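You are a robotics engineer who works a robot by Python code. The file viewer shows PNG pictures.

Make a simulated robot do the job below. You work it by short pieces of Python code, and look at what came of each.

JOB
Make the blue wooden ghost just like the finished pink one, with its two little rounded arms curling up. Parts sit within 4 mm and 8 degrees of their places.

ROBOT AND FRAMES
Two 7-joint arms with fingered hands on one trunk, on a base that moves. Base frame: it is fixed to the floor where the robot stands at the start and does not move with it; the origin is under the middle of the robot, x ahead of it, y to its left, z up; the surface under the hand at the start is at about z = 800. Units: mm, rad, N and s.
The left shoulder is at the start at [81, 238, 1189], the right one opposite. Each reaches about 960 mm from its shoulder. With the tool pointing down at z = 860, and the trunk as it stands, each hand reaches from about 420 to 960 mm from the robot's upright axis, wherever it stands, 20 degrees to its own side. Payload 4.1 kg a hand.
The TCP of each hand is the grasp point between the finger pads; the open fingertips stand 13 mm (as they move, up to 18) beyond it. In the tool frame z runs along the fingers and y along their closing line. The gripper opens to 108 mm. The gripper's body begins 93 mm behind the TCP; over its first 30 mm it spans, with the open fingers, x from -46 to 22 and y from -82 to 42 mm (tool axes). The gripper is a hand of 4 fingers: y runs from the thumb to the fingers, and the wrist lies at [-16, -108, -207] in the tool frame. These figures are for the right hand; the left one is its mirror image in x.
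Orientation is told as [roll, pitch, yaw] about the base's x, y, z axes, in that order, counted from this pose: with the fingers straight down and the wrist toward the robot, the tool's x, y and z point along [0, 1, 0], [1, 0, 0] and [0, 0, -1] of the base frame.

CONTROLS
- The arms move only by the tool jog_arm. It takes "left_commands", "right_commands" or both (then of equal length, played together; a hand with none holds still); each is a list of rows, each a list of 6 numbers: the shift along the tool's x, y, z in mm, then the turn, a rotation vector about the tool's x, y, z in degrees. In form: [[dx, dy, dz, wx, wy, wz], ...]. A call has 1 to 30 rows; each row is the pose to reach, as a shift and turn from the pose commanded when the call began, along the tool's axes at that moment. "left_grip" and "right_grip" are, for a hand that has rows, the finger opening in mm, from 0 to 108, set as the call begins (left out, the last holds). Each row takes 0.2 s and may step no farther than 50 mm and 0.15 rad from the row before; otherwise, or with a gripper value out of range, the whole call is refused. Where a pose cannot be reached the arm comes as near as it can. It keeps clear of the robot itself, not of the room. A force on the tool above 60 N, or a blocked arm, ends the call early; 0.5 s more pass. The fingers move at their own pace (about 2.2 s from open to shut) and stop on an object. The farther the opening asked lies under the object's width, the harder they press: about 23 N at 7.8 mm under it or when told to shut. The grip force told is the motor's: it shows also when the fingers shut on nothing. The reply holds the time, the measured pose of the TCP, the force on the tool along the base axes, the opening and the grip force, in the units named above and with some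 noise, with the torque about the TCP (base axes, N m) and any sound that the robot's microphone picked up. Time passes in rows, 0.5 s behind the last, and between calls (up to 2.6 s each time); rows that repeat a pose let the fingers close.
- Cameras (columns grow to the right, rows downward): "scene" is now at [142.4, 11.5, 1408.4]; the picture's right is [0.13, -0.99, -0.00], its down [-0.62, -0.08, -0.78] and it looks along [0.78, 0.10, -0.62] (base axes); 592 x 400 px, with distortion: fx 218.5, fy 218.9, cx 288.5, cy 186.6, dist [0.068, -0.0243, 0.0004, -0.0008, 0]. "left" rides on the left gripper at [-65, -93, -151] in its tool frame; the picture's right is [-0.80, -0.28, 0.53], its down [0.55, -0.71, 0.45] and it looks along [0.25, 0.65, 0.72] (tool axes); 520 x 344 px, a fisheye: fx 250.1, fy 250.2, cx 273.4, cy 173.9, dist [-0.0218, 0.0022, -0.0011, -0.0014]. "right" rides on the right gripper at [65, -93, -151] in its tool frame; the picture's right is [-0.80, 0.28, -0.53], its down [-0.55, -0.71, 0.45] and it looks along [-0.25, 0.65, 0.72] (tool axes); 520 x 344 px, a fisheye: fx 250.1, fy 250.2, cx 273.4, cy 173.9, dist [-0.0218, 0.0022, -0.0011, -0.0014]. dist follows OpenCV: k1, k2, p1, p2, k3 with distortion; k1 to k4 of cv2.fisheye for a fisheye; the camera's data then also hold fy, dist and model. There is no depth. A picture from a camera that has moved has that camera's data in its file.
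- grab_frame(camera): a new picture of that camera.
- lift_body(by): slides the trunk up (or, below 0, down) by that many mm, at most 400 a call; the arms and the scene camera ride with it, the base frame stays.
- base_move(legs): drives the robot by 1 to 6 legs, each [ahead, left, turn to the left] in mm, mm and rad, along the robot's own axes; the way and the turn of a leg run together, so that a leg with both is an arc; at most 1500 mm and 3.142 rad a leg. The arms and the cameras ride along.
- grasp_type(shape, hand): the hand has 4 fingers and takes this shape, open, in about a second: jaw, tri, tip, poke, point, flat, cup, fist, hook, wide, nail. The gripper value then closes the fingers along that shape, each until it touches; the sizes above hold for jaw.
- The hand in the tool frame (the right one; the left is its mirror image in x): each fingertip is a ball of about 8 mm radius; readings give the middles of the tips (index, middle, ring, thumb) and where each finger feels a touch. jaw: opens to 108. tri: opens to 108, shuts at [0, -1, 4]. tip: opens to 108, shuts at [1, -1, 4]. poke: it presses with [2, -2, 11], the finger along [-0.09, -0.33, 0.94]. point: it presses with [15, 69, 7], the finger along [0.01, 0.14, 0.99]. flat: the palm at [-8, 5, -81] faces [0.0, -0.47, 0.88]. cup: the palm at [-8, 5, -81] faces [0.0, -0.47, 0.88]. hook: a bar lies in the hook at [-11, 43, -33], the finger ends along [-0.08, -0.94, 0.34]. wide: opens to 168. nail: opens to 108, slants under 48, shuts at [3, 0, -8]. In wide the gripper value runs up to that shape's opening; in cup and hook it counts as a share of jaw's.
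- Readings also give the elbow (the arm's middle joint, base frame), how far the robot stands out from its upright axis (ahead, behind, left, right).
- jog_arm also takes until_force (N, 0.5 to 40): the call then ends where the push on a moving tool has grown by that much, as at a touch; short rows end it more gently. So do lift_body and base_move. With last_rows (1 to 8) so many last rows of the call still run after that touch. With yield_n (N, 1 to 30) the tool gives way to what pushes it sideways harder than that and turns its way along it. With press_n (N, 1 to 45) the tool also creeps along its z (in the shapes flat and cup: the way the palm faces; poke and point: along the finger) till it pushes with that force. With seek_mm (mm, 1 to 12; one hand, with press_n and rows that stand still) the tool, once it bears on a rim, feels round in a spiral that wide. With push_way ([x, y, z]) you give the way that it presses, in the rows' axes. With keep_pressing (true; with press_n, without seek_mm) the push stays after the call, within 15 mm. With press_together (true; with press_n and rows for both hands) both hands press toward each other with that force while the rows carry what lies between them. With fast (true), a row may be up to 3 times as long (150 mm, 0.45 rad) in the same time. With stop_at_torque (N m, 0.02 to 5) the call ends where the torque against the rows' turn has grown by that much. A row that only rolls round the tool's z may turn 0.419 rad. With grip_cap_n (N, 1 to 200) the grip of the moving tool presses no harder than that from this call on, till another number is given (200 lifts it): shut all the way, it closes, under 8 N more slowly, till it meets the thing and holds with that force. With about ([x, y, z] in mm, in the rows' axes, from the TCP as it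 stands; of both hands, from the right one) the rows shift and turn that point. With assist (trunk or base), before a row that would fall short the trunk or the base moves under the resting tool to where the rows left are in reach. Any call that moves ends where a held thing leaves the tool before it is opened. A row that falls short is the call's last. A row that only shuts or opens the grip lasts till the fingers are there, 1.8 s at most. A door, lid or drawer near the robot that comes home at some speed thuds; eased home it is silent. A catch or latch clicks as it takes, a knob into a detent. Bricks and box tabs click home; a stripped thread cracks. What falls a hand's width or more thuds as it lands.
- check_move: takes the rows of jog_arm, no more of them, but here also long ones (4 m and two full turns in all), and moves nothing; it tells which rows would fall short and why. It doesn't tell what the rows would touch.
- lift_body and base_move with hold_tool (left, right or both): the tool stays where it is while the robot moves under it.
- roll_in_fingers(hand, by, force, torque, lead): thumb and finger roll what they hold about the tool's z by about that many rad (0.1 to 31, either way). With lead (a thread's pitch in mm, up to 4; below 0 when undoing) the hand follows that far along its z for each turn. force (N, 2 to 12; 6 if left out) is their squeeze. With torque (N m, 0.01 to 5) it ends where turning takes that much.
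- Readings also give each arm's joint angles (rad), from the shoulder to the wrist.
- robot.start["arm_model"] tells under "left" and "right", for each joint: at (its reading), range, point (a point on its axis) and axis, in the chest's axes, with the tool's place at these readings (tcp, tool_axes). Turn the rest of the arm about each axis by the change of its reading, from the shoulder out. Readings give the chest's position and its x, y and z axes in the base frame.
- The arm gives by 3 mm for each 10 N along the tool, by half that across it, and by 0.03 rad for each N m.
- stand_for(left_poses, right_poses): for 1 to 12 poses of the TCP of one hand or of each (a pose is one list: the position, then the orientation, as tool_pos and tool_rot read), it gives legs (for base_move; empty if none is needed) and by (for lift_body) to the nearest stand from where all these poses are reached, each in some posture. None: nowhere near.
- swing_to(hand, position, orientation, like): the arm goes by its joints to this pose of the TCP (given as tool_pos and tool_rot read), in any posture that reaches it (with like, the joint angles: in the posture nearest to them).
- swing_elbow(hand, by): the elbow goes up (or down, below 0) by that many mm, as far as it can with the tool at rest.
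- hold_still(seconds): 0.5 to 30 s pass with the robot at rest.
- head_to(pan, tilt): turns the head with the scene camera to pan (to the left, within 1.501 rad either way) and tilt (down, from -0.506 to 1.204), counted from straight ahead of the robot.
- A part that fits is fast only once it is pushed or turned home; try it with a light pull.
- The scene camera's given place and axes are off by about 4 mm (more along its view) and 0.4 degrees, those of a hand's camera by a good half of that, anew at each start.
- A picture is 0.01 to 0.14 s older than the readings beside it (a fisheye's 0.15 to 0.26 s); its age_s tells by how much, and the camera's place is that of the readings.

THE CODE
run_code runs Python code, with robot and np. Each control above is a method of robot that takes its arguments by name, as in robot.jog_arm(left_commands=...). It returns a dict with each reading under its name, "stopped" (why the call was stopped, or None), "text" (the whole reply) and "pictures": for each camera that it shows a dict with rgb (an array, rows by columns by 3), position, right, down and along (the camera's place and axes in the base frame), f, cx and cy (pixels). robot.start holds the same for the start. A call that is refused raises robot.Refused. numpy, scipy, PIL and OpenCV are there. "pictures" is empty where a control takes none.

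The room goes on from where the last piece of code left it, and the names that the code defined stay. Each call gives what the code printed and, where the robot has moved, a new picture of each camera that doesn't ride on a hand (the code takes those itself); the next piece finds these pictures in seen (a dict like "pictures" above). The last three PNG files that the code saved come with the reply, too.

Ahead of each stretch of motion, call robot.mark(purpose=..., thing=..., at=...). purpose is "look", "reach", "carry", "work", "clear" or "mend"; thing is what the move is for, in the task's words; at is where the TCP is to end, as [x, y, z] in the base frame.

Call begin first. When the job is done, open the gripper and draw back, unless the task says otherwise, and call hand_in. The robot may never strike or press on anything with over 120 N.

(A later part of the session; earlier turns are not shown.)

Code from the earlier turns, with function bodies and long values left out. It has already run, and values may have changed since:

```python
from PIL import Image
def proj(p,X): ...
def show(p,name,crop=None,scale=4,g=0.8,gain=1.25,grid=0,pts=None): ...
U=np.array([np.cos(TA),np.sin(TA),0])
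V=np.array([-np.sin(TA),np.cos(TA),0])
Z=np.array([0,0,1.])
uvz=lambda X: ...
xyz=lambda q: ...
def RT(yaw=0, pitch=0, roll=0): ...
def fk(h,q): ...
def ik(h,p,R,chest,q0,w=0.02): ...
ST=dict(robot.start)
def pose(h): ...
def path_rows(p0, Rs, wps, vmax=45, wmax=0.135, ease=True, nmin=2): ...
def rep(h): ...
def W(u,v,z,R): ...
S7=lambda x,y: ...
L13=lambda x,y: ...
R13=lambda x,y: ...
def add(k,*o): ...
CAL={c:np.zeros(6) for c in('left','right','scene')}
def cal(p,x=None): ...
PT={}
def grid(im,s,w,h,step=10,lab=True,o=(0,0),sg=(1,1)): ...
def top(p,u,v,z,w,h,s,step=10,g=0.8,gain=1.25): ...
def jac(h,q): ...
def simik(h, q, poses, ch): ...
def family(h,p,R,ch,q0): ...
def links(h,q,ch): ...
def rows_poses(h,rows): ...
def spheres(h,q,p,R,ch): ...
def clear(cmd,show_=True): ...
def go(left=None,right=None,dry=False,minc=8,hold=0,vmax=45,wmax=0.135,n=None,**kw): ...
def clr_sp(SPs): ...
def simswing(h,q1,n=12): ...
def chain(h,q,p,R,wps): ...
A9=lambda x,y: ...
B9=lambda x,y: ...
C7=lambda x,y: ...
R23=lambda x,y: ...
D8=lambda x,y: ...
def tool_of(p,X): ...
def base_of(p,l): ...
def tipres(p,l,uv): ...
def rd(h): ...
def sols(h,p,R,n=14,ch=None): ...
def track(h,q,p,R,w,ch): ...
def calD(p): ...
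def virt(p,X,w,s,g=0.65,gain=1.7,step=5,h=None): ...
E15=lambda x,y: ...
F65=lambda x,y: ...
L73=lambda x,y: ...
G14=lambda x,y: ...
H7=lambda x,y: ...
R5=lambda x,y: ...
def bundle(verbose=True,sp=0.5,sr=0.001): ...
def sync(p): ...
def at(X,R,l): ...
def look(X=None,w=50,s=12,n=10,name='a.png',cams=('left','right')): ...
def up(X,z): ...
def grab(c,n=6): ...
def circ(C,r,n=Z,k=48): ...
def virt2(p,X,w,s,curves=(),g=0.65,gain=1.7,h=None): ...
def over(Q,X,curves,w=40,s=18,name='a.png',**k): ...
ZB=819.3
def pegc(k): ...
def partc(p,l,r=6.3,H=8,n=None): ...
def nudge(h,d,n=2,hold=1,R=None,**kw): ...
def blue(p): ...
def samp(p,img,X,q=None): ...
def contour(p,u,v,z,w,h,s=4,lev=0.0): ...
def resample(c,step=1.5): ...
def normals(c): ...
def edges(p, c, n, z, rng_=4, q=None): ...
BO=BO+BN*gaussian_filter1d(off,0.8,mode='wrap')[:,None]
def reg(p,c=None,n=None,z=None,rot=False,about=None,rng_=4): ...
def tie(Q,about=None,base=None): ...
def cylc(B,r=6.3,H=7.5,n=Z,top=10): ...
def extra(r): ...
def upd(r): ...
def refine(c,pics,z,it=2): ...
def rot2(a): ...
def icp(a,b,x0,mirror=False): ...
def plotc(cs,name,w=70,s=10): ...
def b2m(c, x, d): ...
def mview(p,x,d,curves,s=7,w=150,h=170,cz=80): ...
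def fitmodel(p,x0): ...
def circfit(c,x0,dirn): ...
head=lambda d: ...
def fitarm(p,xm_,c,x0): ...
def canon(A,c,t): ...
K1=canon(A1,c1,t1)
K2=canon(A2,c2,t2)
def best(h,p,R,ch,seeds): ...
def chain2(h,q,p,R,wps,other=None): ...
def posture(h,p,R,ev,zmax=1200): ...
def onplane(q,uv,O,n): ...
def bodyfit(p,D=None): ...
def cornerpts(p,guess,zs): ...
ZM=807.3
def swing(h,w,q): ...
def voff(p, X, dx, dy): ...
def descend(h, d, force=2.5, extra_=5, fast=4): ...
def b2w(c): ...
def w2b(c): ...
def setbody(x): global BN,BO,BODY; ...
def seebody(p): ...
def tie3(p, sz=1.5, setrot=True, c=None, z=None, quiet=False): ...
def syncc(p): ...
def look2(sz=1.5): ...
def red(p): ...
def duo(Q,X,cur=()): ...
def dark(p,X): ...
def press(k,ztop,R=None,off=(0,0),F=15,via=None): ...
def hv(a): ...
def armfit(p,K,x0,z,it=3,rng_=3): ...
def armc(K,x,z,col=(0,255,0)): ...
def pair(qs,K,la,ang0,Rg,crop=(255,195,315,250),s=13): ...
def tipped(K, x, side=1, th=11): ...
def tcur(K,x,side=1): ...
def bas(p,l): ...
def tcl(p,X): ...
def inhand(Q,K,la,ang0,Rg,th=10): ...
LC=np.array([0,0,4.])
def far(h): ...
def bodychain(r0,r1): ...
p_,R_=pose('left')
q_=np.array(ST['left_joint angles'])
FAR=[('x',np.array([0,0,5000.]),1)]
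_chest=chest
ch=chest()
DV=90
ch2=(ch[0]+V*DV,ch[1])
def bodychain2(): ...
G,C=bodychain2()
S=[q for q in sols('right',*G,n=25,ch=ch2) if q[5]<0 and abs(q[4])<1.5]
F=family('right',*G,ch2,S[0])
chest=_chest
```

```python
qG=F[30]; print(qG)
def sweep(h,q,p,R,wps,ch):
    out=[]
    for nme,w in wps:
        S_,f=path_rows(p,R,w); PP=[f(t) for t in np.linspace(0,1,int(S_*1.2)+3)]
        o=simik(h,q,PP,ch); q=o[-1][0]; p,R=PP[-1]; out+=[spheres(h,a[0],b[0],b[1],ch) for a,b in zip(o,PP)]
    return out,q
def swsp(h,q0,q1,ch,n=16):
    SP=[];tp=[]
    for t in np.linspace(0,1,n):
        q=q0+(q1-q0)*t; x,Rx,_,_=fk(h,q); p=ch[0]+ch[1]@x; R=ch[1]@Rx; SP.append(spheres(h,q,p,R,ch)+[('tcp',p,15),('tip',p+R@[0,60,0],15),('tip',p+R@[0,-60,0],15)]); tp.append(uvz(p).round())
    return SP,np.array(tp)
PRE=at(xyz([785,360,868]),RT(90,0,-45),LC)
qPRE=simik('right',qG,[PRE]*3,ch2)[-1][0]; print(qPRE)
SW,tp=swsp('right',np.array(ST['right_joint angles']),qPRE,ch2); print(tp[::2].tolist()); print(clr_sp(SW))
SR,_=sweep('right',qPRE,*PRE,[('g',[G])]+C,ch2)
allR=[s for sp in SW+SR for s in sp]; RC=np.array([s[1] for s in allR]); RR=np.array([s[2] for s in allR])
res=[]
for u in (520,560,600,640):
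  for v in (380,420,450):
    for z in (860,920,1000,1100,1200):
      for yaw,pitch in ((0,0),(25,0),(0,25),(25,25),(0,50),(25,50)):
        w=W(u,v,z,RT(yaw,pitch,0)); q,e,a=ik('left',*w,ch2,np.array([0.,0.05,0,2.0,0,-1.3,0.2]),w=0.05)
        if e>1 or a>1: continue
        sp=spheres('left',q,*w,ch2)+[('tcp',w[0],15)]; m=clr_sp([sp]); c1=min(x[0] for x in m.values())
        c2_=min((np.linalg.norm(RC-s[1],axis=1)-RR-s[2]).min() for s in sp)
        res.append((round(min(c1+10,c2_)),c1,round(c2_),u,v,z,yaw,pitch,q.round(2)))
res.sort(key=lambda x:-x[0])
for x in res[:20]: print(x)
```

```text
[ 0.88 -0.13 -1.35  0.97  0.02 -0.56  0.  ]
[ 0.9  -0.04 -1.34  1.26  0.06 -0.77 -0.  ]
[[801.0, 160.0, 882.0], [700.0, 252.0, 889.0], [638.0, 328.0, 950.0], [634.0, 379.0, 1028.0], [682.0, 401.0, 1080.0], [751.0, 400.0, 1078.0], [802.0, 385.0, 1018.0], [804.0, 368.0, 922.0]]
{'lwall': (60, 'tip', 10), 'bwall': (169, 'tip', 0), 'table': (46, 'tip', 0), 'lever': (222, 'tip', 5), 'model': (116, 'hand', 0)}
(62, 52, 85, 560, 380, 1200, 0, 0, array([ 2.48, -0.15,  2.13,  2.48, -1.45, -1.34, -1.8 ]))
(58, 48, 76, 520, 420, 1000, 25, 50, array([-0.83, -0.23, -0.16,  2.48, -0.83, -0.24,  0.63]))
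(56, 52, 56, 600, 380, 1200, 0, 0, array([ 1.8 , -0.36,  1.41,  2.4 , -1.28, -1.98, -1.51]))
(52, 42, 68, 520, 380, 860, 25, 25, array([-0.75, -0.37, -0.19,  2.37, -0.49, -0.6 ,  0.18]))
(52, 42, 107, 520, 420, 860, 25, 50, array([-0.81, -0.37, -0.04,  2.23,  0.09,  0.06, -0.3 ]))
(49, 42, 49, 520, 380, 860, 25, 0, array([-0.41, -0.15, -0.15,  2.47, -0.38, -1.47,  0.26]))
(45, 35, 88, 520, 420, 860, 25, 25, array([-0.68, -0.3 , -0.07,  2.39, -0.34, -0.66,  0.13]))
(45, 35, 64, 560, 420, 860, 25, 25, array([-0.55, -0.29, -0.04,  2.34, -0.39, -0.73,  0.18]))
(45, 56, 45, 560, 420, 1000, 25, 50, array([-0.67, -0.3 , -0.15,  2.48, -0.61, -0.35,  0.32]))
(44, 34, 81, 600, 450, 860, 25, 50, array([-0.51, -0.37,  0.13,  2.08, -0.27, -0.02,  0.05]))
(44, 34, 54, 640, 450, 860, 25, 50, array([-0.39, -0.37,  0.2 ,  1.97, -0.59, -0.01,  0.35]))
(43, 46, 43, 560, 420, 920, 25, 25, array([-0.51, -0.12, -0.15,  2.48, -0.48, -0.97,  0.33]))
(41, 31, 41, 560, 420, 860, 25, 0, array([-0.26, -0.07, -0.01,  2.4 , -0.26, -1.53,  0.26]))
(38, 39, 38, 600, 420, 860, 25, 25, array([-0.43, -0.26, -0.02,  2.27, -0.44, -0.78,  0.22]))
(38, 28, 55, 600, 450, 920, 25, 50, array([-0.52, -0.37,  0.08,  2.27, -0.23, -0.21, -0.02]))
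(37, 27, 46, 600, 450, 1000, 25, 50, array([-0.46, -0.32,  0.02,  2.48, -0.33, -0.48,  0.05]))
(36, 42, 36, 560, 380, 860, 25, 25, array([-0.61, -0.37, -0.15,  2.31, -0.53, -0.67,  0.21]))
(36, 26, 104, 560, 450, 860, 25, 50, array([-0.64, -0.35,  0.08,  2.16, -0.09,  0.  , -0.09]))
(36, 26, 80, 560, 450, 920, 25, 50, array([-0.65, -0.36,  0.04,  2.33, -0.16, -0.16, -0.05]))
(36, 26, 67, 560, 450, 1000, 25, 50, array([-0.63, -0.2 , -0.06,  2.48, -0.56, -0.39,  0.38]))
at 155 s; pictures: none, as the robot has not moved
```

```python
ch=chest(); p_,R_=pose('left'); q_=np.array(ST['left_joint angles'])
wl0=(p_+Z*45-U*15-V*5,R_); ql0=simik('left',q_,[((p_+wl0[0])/2,R_),wl0,wl0],ch)[-1][0]; print(ql0,links('left',ql0,ch)[0])
for rest,q0 in(((575,330,885,20,20),[-0.5,-0.2,-0.04,2.3,-0.4,-0.8,0.2]),((590,335,900,20,25),[-0.45,-0.15,-0.04,2.3,-0.4,-0.8,0.2])):
    wl=W(*rest[:3],RT(rest[3],rest[4],0)); ql,e,a=ik('left',*wl,ch,np.array(q0),w=0.05); print(ql,e,a,links('left',ql,ch)[0])
    SL,tp=swsp('left',ql0,ql,ch); print(tp[::2].tolist()); print(clr_sp(SL))
    spl=spheres('left',ql,wl[0]+V*DV,wl[1],ch2)+[('tcp',wl[0]+V*DV,15)]; print('after shift',clr_sp([spl]))
    for pre in((765,305,915),(770,345,905)):
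        PRE=at(xyz(pre),RT(90,0,-45),LC); qPRE=simik('right',qG,[PRE]*4,ch2)[-1][0]
        SW,tp=swsp('right',np.array(ST['right_joint angles']),qPRE,ch2); SR,_=sweep('right',qPRE,*PRE,[('g',[G])]+C,ch2)
        for nm,S_ in(('swing',SW),('work',SR)):
            print('  ',pre,nm,min((round(float(np.linalg.norm(a[1]-b[1])-a[2]-b[2])),a[0],b[0],k) for k,sp in enumerate(S_) for a in sp for b in spl))
        print('  ',tp[::2].tolist())
```

```text
[ 0.35  0.49 -0.23  1.74  0.25 -1.37  0.55] [409.82 392.44 972.33]
[-0.44 -0.13 -0.06  2.42 -0.3  -1.02  0.18] 0.0003582849668512283 9.600227384750718e-05 [114.45 172.92 922.61]
[[836.0, 342.0, 876.0], [806.0, 315.0, 857.0], [775.0, 295.0, 846.0], [743.0, 283.0, 842.0], [710.0, 280.0, 844.0], [675.0, 286.0, 851.0], [638.0, 299.0, 862.0], [597.0, 318.0, 876.0]]
{'lwall': (38, 'elbow', 0), 'bwall': (123, 'tip', 0), 'table': (14, 'tip', 7), 'lever': (15, 'elbow', 0), 'model': (262, 'cam', 2)}
after shift {'lwall': (43, 'cyl', 0), 'bwall': (429, 'fing', 0), 'table': (67, 'tcp', 0), 'lever': (18, 'cyl', 0), 'model': (469, 'cam', 0)}
   (765, 305, 915) swing (51, 'tcp', 'hand', 5)
   (765, 305, 915) work (99, 'hand', 'fing', 2)
   [[801.0, 160.0, 882.0], [688.0, 252.0, 901.0], [617.0, 321.0, 979.0], [610.0, 359.0, 1072.0], [661.0, 367.0, 1134.0], [734.0, 355.0, 1134.0], [786.0, 335.0, 1070.0], [786.0, 314.0, 970.0]]
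   (770, 345, 905) swing (44, 'tcp', 'hand', 5)
   (770, 345, 905) work (83, 'hand', 'fing', 0)
   [[801.0, 160.0, 882.0], [692.0, 255.0, 898.0], [624.0, 330.0, 971.0], [618.0, 374.0, 1060.0], [668.0, 389.0, 1120.0], [739.0, 384.0, 1120.0], [791.0, 369.0, 1058.0], [791.0, 352.0, 959.0]]
[-0.44 -0.12 -0.06  2.41 -0.32 -0.93  0.21] 0.0002309283286788084 6.147719864448277e-05 [116.2  177.05 921.4 ]
[[836.0, 342.0, 876.0], [809.0, 315.0, 858.0], [781.0, 296.0, 849.0], [751.0, 285.0, 847.0], [719.0, 282.0, 851.0], [686.0, 288.0, 860.0], [651.0, 302.0, 873.0], [611.0, 323.0, 890.0]]
{'lwall': (38, 'elbow', 0), 'bwall': (123, 'tip', 0), 'table': (18, 'tip', 7), 'lever': (15, 'elbow', 0), 'model': (262, 'cam', 2)}
after shift {'lwall': (43, 'cyl', 0), 'bwall': (419, 'fing', 0), 'table': (82, 'tcp', 0), 'lever': (18, 'cyl', 0), 'model': (465, 'cam', 0)}
   (765, 305, 915) swing (45, 'tcp', 'hand', 5)
   (765, 305, 915) work (93, 'hand', 'fing', 1)
   [[801.0, 160.0, 882.0], [688.0, 252.0, 901.0], [617.0, 321.0, 979.0], [610.0, 359.0, 1072.0], [661.0, 367.0, 1134.0], [734.0, 355.0, 1134.0], [786.0, 335.0, 1070.0], [786.0, 314.0, 970.0]]
   (770, 345, 905) swing (38, 'tcp', 'hand', 5)
   (770, 345, 905) work (73, 'hand', 'fing', 0)
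   [[801.0, 160.0, 882.0], [692.0, 255.0, 898.0], [624.0, 330.0, 971.0], [618.0, 374.0, 1060.0], [668.0, 389.0, 1120.0], [739.0, 384.0, 1120.0], [791.0, 369.0, 1058.0], [791.0, 352.0, 959.0]]
at 155 s; pictures: none, as the robot has not moved
```

```python
for WP in ([(p_+Z*25,R_),W(790,325,885,RT(25,10,0)),W(680,305,895,RT(25,20,0)),W(590,325,900,RT(20,25,0))],
           [(p_+Z*25,R_),W(800,325,875,RT(35,25,0)),W(690,305,885,RT(35,35,0)),W(590,325,890,RT(25,35,0))],
           [(p_+Z*25,R_),W(800,325,875,RT(45,15,-15)),W(690,305,885,RT(45,25,-15)),W(590,325,890,RT(30,30,0))]):
    q=q_;p=p_;R=R_
    S_,qe=sweep('left',q_,p_,R_,[('a',WP)],ch); print(clr_sp(S_),qe,[uvz(s[0][1]).round().tolist() for s in S_[::3]])
    spl=spheres('left',qe,WP[-1][0]+V*DV,WP[-1][1],ch2); print('   after shift',clr_sp([spl]))
```

```text
{'lwall': (42, 'elbow', 1), 'bwall': (133, 'fing', 0), 'table': (69, 'fing', 0), 'lever': (20, 'elbow', 1), 'model': (241, 'cam', 4)} [-0.43  0.45 -0.39  2.37 -0.59 -1.07  0.96] [[412.0, 384.0, 969.0], [380.0, 365.0, 946.0], [281.0, 351.0, 918.0], [151.0, 363.0, 932.0]]
   after shift {'lwall': (-38, 'elbow', 0), 'bwall': (419, 'fing', 0), 'table': (129, 'hand', 0), 'lever': (1, 'fore', 0), 'model': (459, 'cam', 0)}
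{'lwall': (42, 'elbow', 1), 'bwall': (133, 'fing', 1), 'table': (69, 'fing', 0), 'lever': (20, 'elbow', 1), 'model': (213, 'cam', 7)} [-0.47  0.46 -0.45  2.22 -0.97 -0.97  1.31] [[412.0, 384.0, 969.0], [398.0, 371.0, 957.0], [346.0, 321.0, 921.0], [251.0, 313.0, 906.0], [133.0, 347.0, 932.0]]
   after shift {'lwall': (-37, 'elbow', 0), 'bwall': (429, 'fing', 0), 'table': (104, 'hand', 0), 'lever': (16, 'fore', 0), 'model': (450, 'cam', 0)}
{'lwall': (42, 'elbow', 1), 'bwall': (133, 'fing', 1), 'table': (69, 'fing', 0), 'lever': (20, 'elbow', 1), 'model': (234, 'cam', 7)} [-0.44  0.32 -0.41  2.26 -0.87 -1.07  1.12] [[412.0, 384.0, 969.0], [404.0, 373.0, 960.0], [360.0, 318.0, 924.0], [286.0, 291.0, 904.0], [169.0, 291.0, 909.0]]
   after shift {'lwall': (11, 'elbow', 0), 'bwall': (424, 'fing', 0), 'table': (111, 'hand', 0), 'lever': (45, 'fore', 0), 'model': (433, 'cam', 0)}
at 155 s; pictures: none, as the robot has not moved
```

```python
wl=W(590,325,900,RT(22,25,0)); WI=[(p_+Z*22,R_),W(805,335,880,RT(22,8,0)),W(725,315,905,RT(28,18,0))]
S_,qi=sweep('left',q_,p_,R_,[('a',WI)],ch); print(clr_sp(S_),qi)
Fl=family('left',*wl,ch,[-0.44,-0.05,-0.06,2.41,-0.32,-0.93,0.21]); ql=min(Fl,key=lambda q:abs(links('left',q,ch)[0][1]-235)); print(ql,links('left',ql,ch)[0])
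SL,tp=swsp('left',qi,ql,ch); print(tp[::2].tolist()); print(clr_sp(SL)); print(clr_sp([spheres('left',ql,wl[0]+V*DV,wl[1],ch2)]))
robot.mark(purpose='clear',thing='second arm',at=wl[0].tolist())
go(left=WI,left_grip=40,grip_cap_n=10)
Q=look2(); h1=uvz(PT['h1']); h2=uvz(PT['h2'])
print(armfit(Q['left'],K2,[h2[0],h2[1],249],829.3),armfit(Q['left'],K1,[h1[0],h1[1],110],829.3))
show(Q['left'],'a.png',None,2); show(Q['right'],'b.png',(90,20,260,150),6)
simswing('left',ql)
```

```text
{'lwall': (42, 'elbow', 1), 'bwall': (133, 'fing', 0), 'table': (69, 'fing', 0), 'lever': (20, 'elbow', 1), 'model': (249, 'cam', 4)} [ 0.03  0.33 -0.34  2.11 -0.42 -1.41  0.89]
[-0.45  0.06 -0.21  2.38 -0.51 -0.97  0.53] [100.13 239.14 923.43]
[[725.0, 315.0, 905.0], [708.0, 310.0, 898.0], [691.0, 308.0, 893.0], [673.0, 307.0, 891.0], [655.0, 308.0, 890.0], [637.0, 311.0, 891.0], [619.0, 315.0, 893.0], [600.0, 321.0, 897.0]]
{'lwall': (86, 'elbow', 0), 'bwall': (243, 'tip', 0), 'table': (51, 'tip', 10), 'lever': (78, 'elbow', 0), 'model': (266, 'cam', 0)}
{'lwall': (55, 'fing', 0), 'bwall': (419, 'fing', 0), 'table': (129, 'hand', 0), 'lever': (41, 'cyl', 0), 'model': (453, 'cam', 0)}
left 7 rows {'lwall': (44, 'elbow', 1), 'bwall': (133, 'fing', 0), 'table': (83, 'fing', 0), 'lever': (21, 'elbow', 1), 'model': (249, 'cam', 3)} maxerr 0.0 0.0 q [ 0.03  0.33 -0.34  2.11 -0.42 -1.41  0.89] elbow [286. 344. 917.]
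arms (np.float64(89.2151377811677), 'cam', 'cam', 6)
left uvz [720.9 314.2 905.4] roll,pitch,yaw [-0.1 18.  27.6] F [ 0.   0.4 -0.7] w 40.0 gf 0.1 elbow [279. 342. 914.] q [ 0.01  0.33 -0.34  2.13 -0.42 -1.4   0.87]
  tips [[-1.2, 28.1, -6.6], [10.3, -3.5, -51.1], [26.9, -7.9, -59.8], [1.0, -28.2, -9.8]]
tcp {'left': array([721. , 316.6, 904.5]), 'right': array([803.1,  70.2, 880. ])}
left camera shifted by [ 2.99 -0.16 -0.41] rot -0.01 bias 0.02 n 143 sd 0.33 BODY [-1.02  0.43 -0.62]
right camera shifted by [1.57 0.93 0.12] rot 0.7 bias -0.02 n 72 sd 0.71 BODY [-1.02  0.43 -0.62]
(array([851.42, 343.27, 249.89]), 85, 0.57, np.float64(0.4)) (array([849.06, 370.76, 102.14]), 0, 0.0, np.float64(0.0))
{'lwall': (87, 'elbow', 0), 'bwall': (286, 'fing', 0), 'table': (125, 'hand', 7), 'lever': (80, 'elbow', 0), 'model': (273, 'cam', 0)}
[[717.0, 315.0, 907.0], [695.0, 310.0, 899.0], [672.0, 308.0, 894.0], [649.0, 309.0, 892.0], [625.0, 314.0, 893.0], [601.0, 322.0, 897.0]]
at 157 s; pictures: scene, a.png, b.png
```

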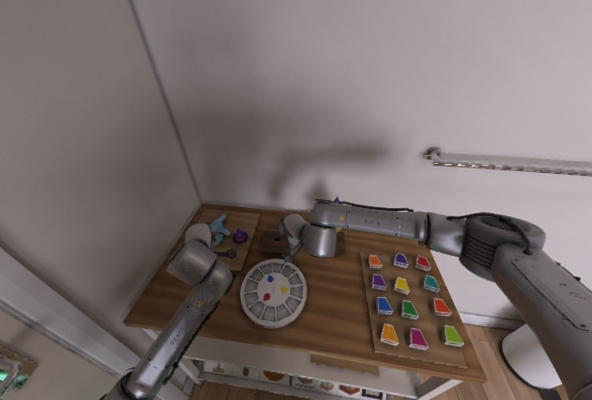

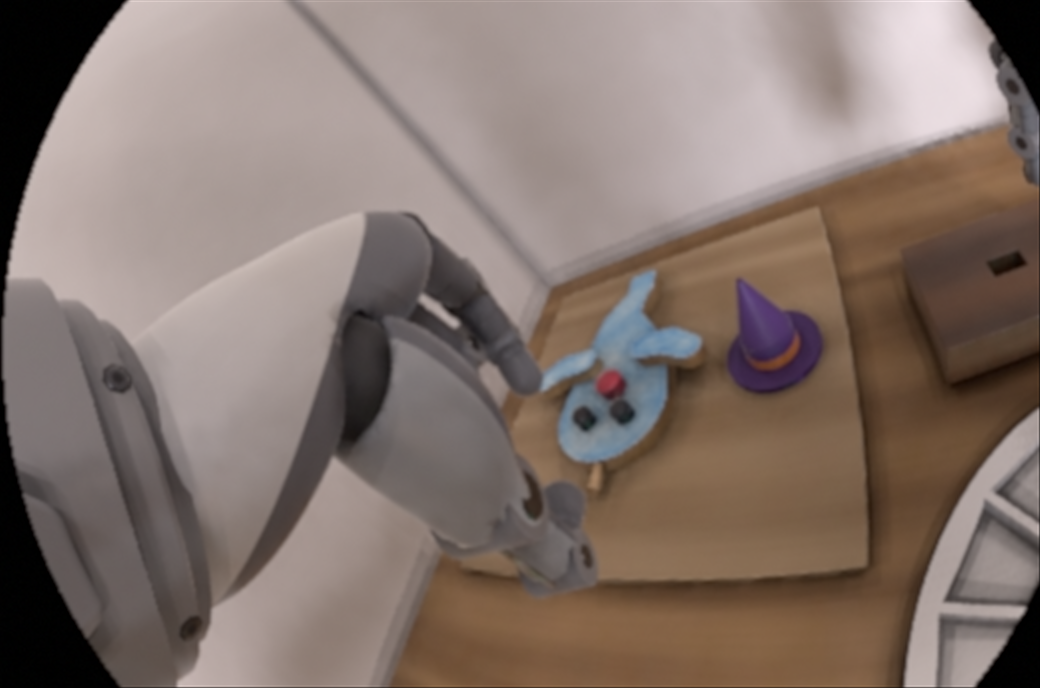

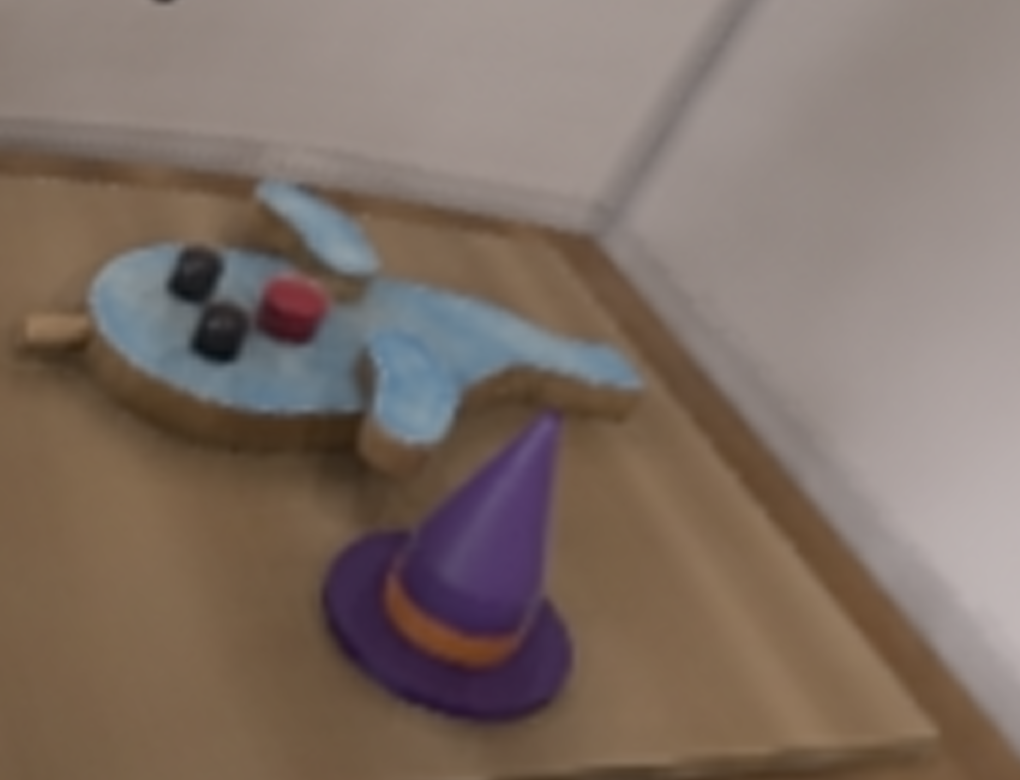

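```python
QBASE=Q
swing('left',wl,ql)
PRE=at(xyz([768,325-DV,912]),RT(90,0,-45),LC); ch=chest(); ch2=(ch[0]+V*DV,ch[1])
qPRE=simik('right',qG,[(PRE[0]+V*DV,PRE[1])]*4,ch2)[-1][0]; print(qPRE)
SW,tp=swsp('right',np.array(ST['right_joint angles']),qPRE,ch); print(tp[::2].tolist()); print(clr_sp(SW))
spl=spheres('left',np.array(ST['left_joint angles']),*pose('left'),ch)
print(min((round(float(np.linalg.norm(a[1]-b[1])-a[2]-b[2])),a[0],b[0],k) for k,sp in enumerate(SW) for a in sp for b in spl))
print('hat',min((round(float(np.linalg.norm(a[1]-xyz([837,261,850]))-a[2]-18)),a[0],k) for k,sp in enumerate(SW) for a in sp))
```

```text
left uvz [589.7 324.7 901. ] roll,pitch,yaw [-0.1 25.  21.7] F [ 0.3  0.1 -0.3] w 40.0 gf 0.0 elbow [ 95. 268. 928.] q [-0.46  0.14 -0.25  2.38 -0.54 -0.99  0.63]
  tips [-1.2, 28.1, -6.6] [1.0, -28.2, -9.8] touch None M [0.03, 0.0, -0.02]
[ 0.91  0.08 -1.32  1.53  0.11 -0.92 -0.02]
[[801.0, 72.0, 882.0], [691.0, 166.0, 900.0], [621.0, 237.0, 977.0], [615.0, 278.0, 1069.0], [665.0, 289.0, 1129.0], [737.0, 279.0, 1129.0], [789.0, 262.0, 1066.0], [789.0, 243.0, 966.0]]
{'lwall': (176, 'tip', 9), 'bwall': (169, 'tip', 0), 'table': (46, 'tip', 0), 'lever': (279, 'tip', 5), 'model': (41, 'hand', 0)}
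(33, 'tcp', 'hand', 5)
hat (67, 'tcp', 15)
at 159 s; pictures: scene
```

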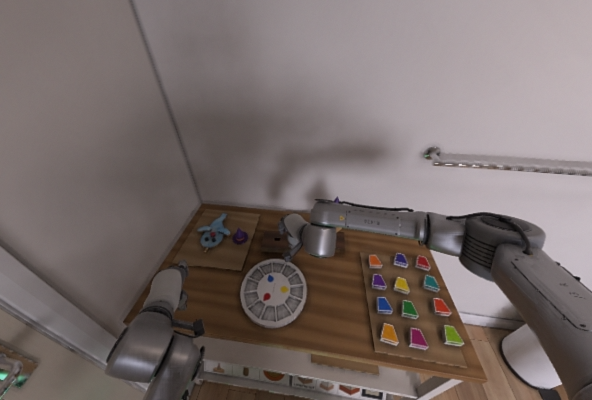

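```python
PRE=at(xyz([768,308-DV,912]),RT(90,0,-45),LC); qPRE=simik('right',qG,[(PRE[0]+V*DV,PRE[1])]*4,ch2)[-1][0]
robot.mark(purpose='reach',thing='blue ghost body',at=G[0].tolist())
swing('right',PRE,qPRE)
r=upd(robot.base_move(legs=[[0,DV,0]])); print(r['stopped']); rep('left'); rep('right'); print(uvz(ST['chest position']),ST['chest axes'],ST['stands out'])
```

```text
right uvz [764.5 219.7 913.7] roll,pitch,yaw [-44.9  -0.   90. ] F [-0.7 -0.  -0.2] w 39.3 gf 0.0 elbow [ 558. -219. 1046.] q [ 0.91  0.13 -1.34  1.59  0.1  -0.93  0.  ]
  tips [7.6, 27.9, 5.0] [-2.1, -27.3, 3.0] touch None M [0.02, 0.04, -0.01]
None
left uvz [590.3 416.9 898.6] roll,pitch,yaw [-0.2 24.9 21.9] F [-1.   0.2  0.1] w 40.0 gf 0.1 elbow [ 94. 356. 927.] q [-0.46  0.14 -0.25  2.38 -0.53 -0.99  0.63]
right uvz [765.4 310.5 915.5] roll,pitch,yaw [-44.9  -0.3  90.2] F [ 0.4  0.1 -0.4] w 39.3 gf 0.0 elbow [ 561. -129. 1047.] q [ 0.91  0.13 -1.34  1.59  0.1  -0.93 -0.  ]
[ 175.76   82.98 1280.9 ] [[0.9848, -0.1735, -0.0023], [0.1735, 0.9848, -0.0026], [0.0027, 0.0022, 1.0]] [623.0, 289.0, 383.0, 306.0]
at 164 s; pictures: scene
```

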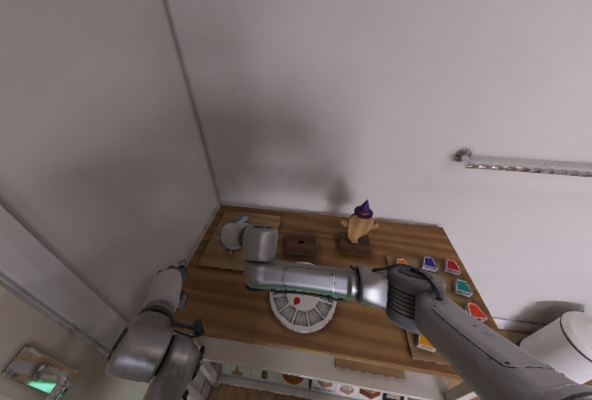

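```python
r=upd(robot.grasp_type(shape='tip',hand='right')); rd('right'); print(ST['right_fingertips'])
RSTAT=False
Q=look()
show(Q['right'],'a.png',None,2); show(Q['left'],'b.png',None,2)
sc=grab('scene',6); show(sc,'c.png',(270,180,400,275),9)
print(CAL)
```

```text
right uvz [764.9 309.1 914.1] roll,pitch,yaw [-44.9  -0.1  90.2] F [-0.2 -0.  -0.3] w 105.3 gf 0.0 elbow [ 561. -129. 1047.] q [ 0.91  0.13 -1.34  1.59  0.1  -0.93  0.  ]
  tips [1.0, 56.9, 4.7] [-7.3, -59.9, 2.2] touch None M [0.04, 0.0, -0.02]
[[1.0, 56.9, 4.7], [-9.9, -4.1, -47.0], [-27.7, -6.9, -54.1], [-7.3, -59.9, 2.2]]
tcp {'left': array([589.9, 415.1, 901.1]), 'right': array([765. , 309.2, 915.9])}
{'left': array([ 0.45,  1.3 ,  1.95, -0.  , -0.  ,  0.  ]), 'right': array([ 1.57,  0.57, -5.11,  0.  , -0.  ,  0.  ]), 'scene': array([-3.08,  0.17, -2.71, -0.  ,  0.  ,  0.  ])}
at 165 s; pictures: scene, a.png, b.png, c.png
```

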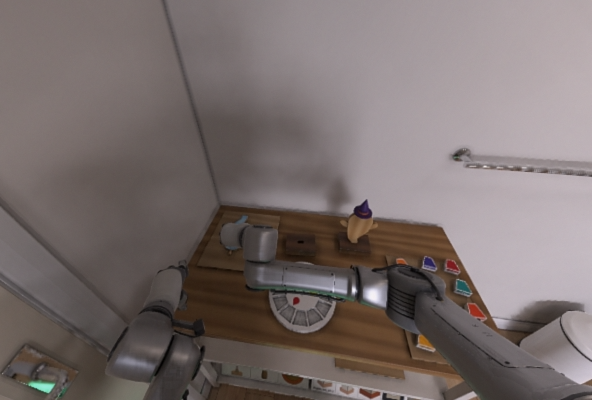

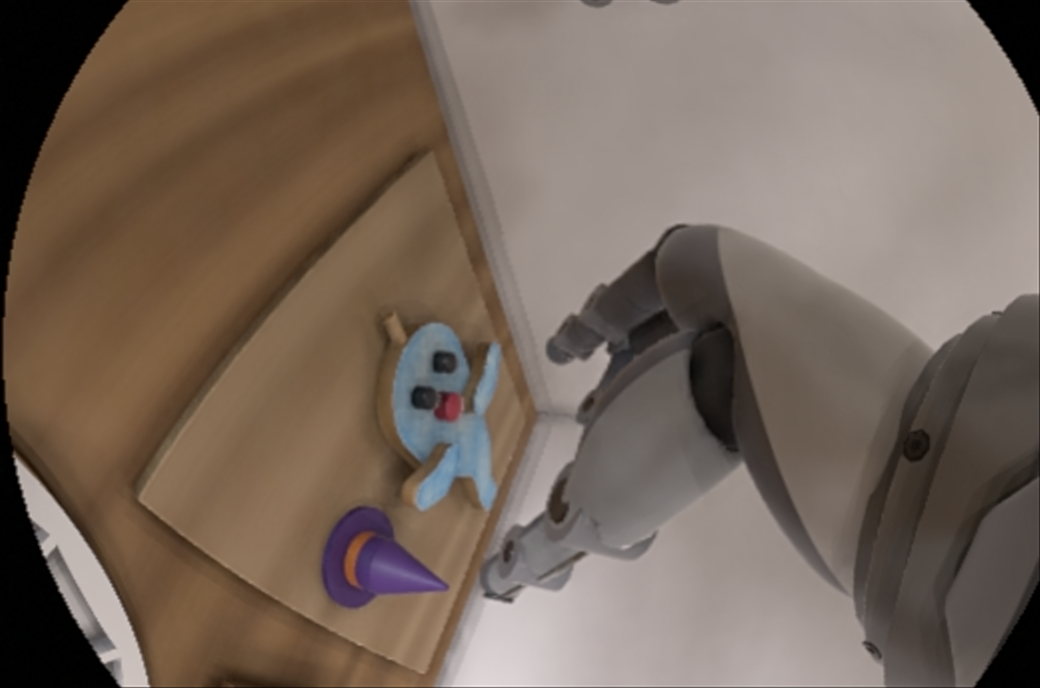

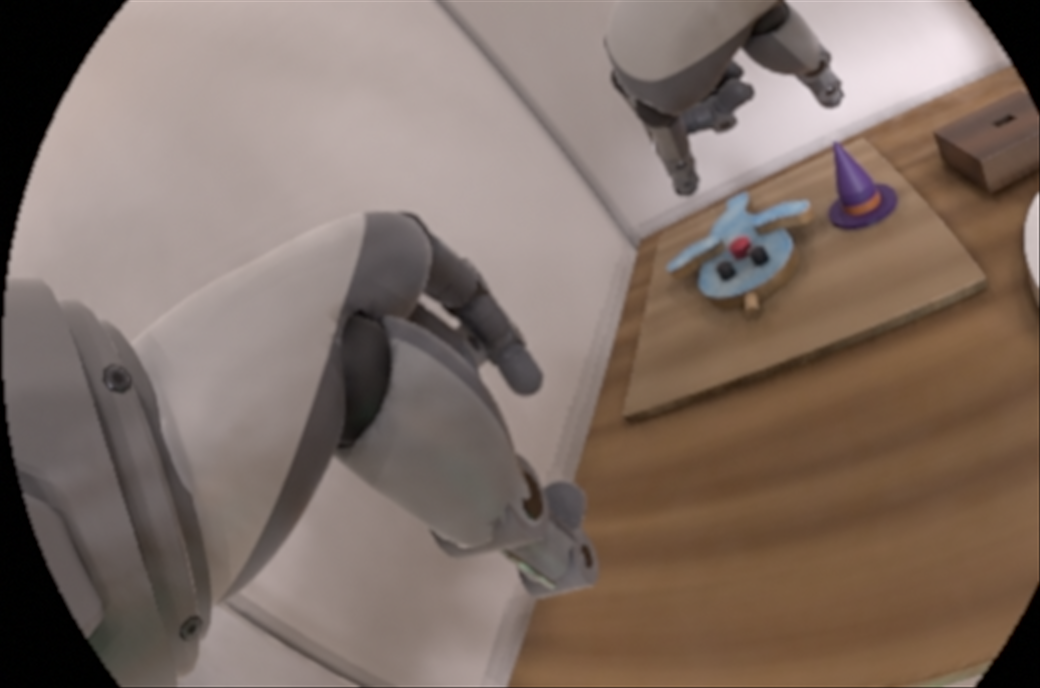

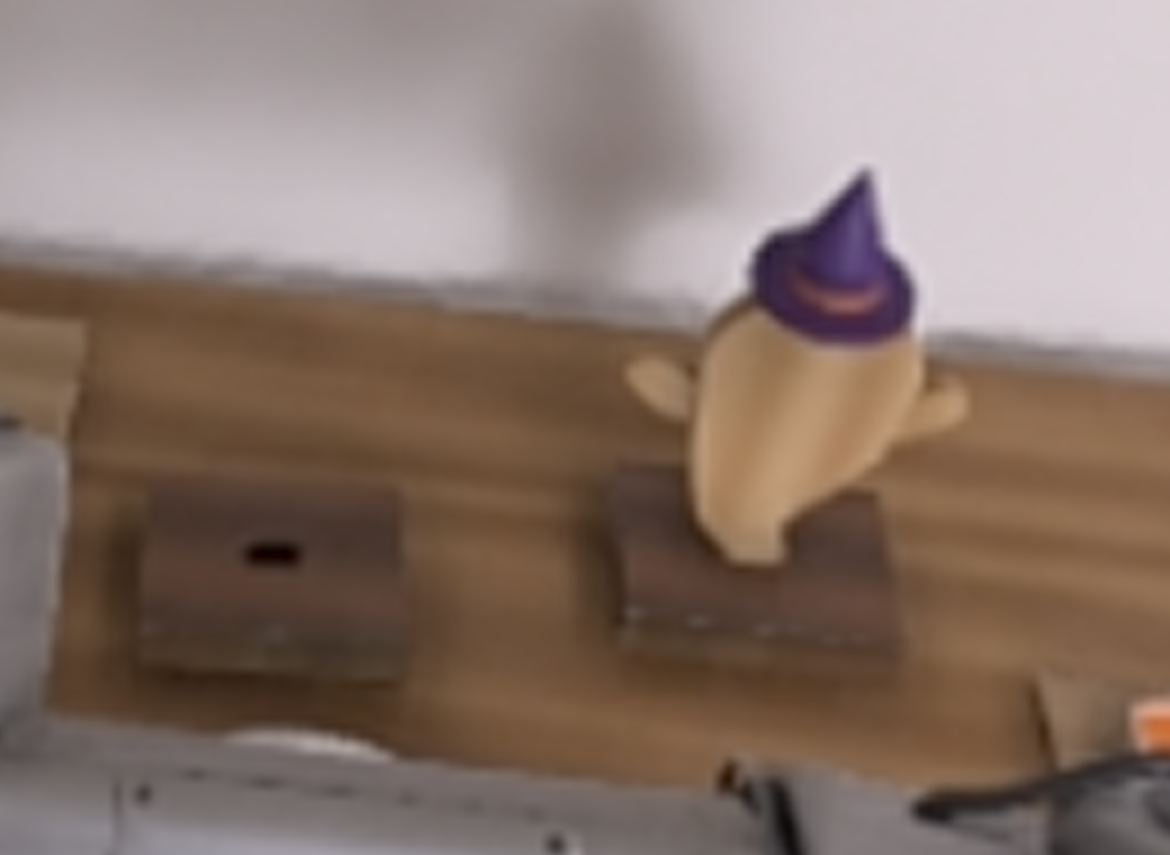

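```python
_edges=edges
def edges(p,c,n,z,rng_=4,q=None):
    e=_edges(p,c,n,z,rng_,q)
    if c is BO: e[(BO[:,0]>826)&(BO[:,0]<(872 if p['cam']=='left' and 0 else 890))]=np.nan
    return e
for c in Q: 
    Q[c].pop('D',None); Q[c].pop('shift',None); tie3(Q[c],sz=1.5,setrot=False)
h1=uvz(PT['h1']); h2=uvz(PT['h2'])
def bodycur(): 
    return [(xyz(np.c_[BO,np.full(len(BO),ZB)]),(0,255,0)),(xyz(np.c_[BO,np.full(len(BO),ZM)])[::2],(255,255,0)),armc(K1,[h1[0],h1[1],110],829.3,(255,0,0)),armc(K2,[h2[0],h2[1],250],829.3,(255,0,0))]
def tipc(Q,h='right'): 
    t=np.array(ST[h+'_fingertips']); return [(np.array([bas(Q[h],a) for a in t]),(255,0,255))]
over(Q,xyz([830,366,820]),bodycur()+tipc(Q),w=180,s=4.4,name='a.png')
over(Q,bas(Q['right'],[0,0,-10]),tipc(Q),w=180,s=4.4,name='b.png')
m=(BO[:,0]>798)&(BO[:,0]<828); print(BO[m][::2].round(1).tolist())
```

```text
left camera shifted by [ 5.03  2.96 -4.23] rot -0.83 bias 0.01 n 53 sd 0.27 BODY [-1.02  0.43 -0.62]
right camera shifted by [ 0.1  -0.51  0.01] rot -0.32 bias 0.01 n 117 sd 0.19 BODY [-1.02  0.43 -0.62]
[[827.7, 406.3], [824.7, 406.6], [821.7, 406.7], [818.7, 407.0], [815.7, 407.2], [812.7, 406.8], [809.8, 406.6], [806.8, 406.2], [804.0, 405.6], [801.2, 404.7], [798.5, 403.4], [800.7, 328.2], [803.6, 327.3], [806.5, 326.6], [809.4, 326.1], [812.3, 325.9], [815.3, 325.8], [818.3, 326.0], [821.3, 326.4], [824.2, 326.9], [827.2, 327.3]]
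at 165 s; pictures: a.png, b.png
```

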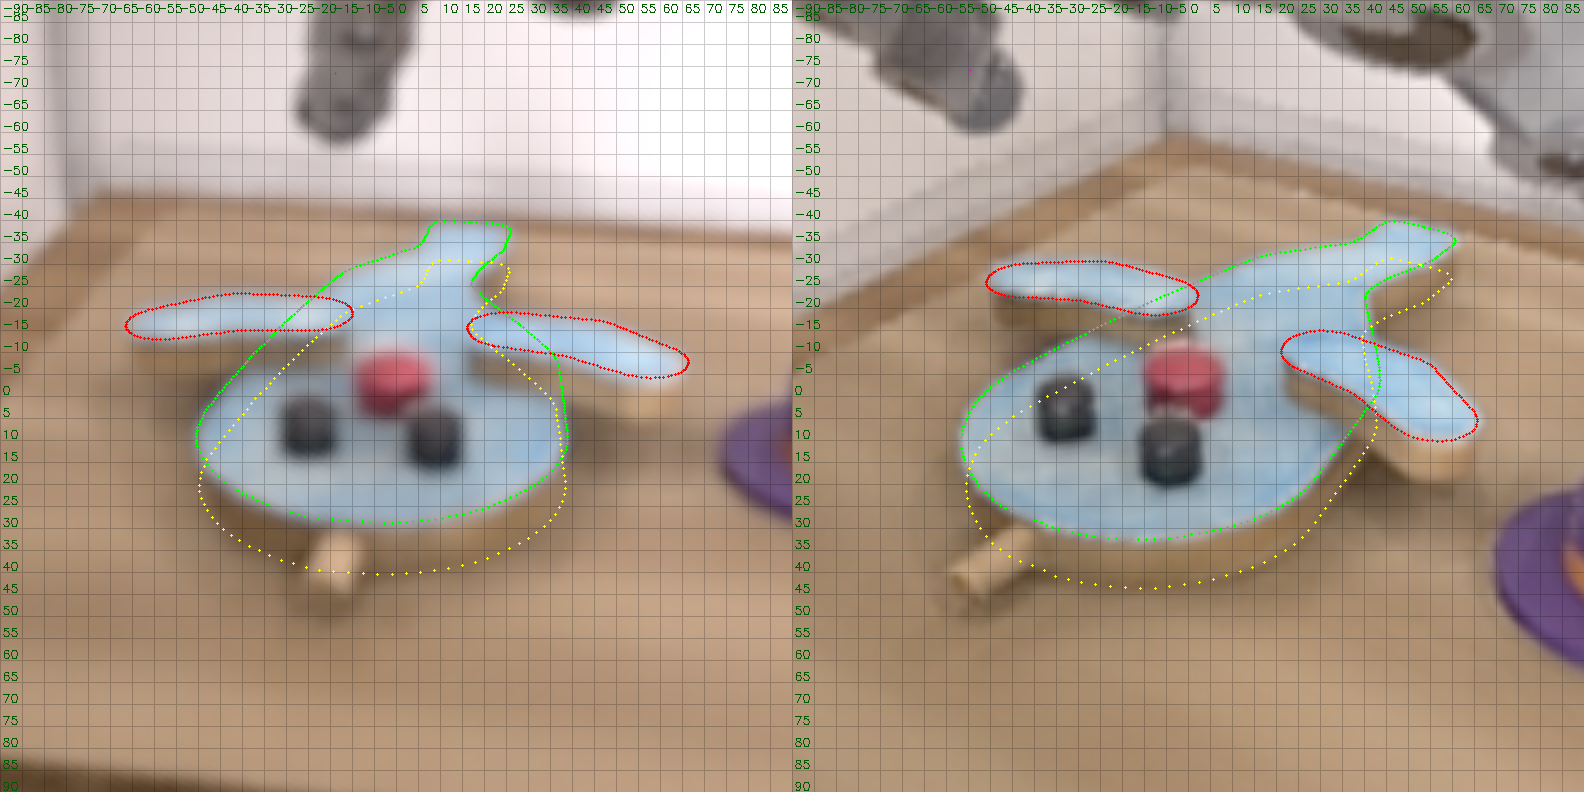

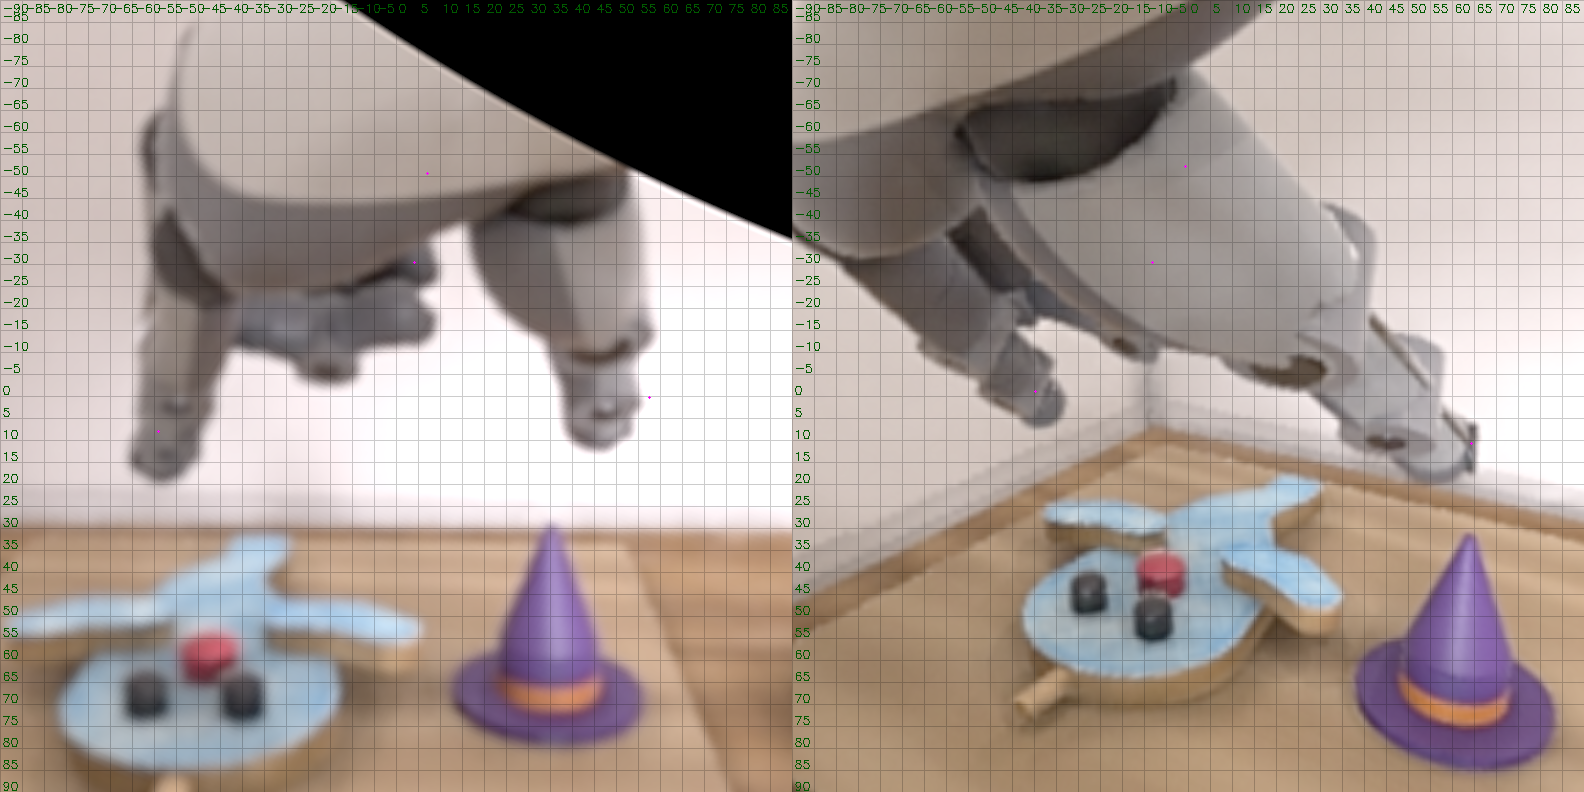

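```python
p=Q['right']
Image.fromarray(virt2(p,xyz([782,350,813]),70,14,bodycur(),g=.6,gain=2.0)).save('a.png')
t=np.array(ST['right_fingertips']); P=np.array([bas(Q['right'],a) for a in t])
show(Q['left'],'b.png',(290,0,450,130),7,pts=proj(calD(Q['left']),P)); show(p,'c.png',(220,130,360,320),6,pts=proj(calD(p),P))
print(uvz(P))
```

```text
[[767.85 365.62 911.75]
 [738.92 304.79 956.19]
 [746.5  302.02 973.79]
 [771.73 248.83 919.66]]
at 165 s; pictures: a.png, b.png, c.png
```

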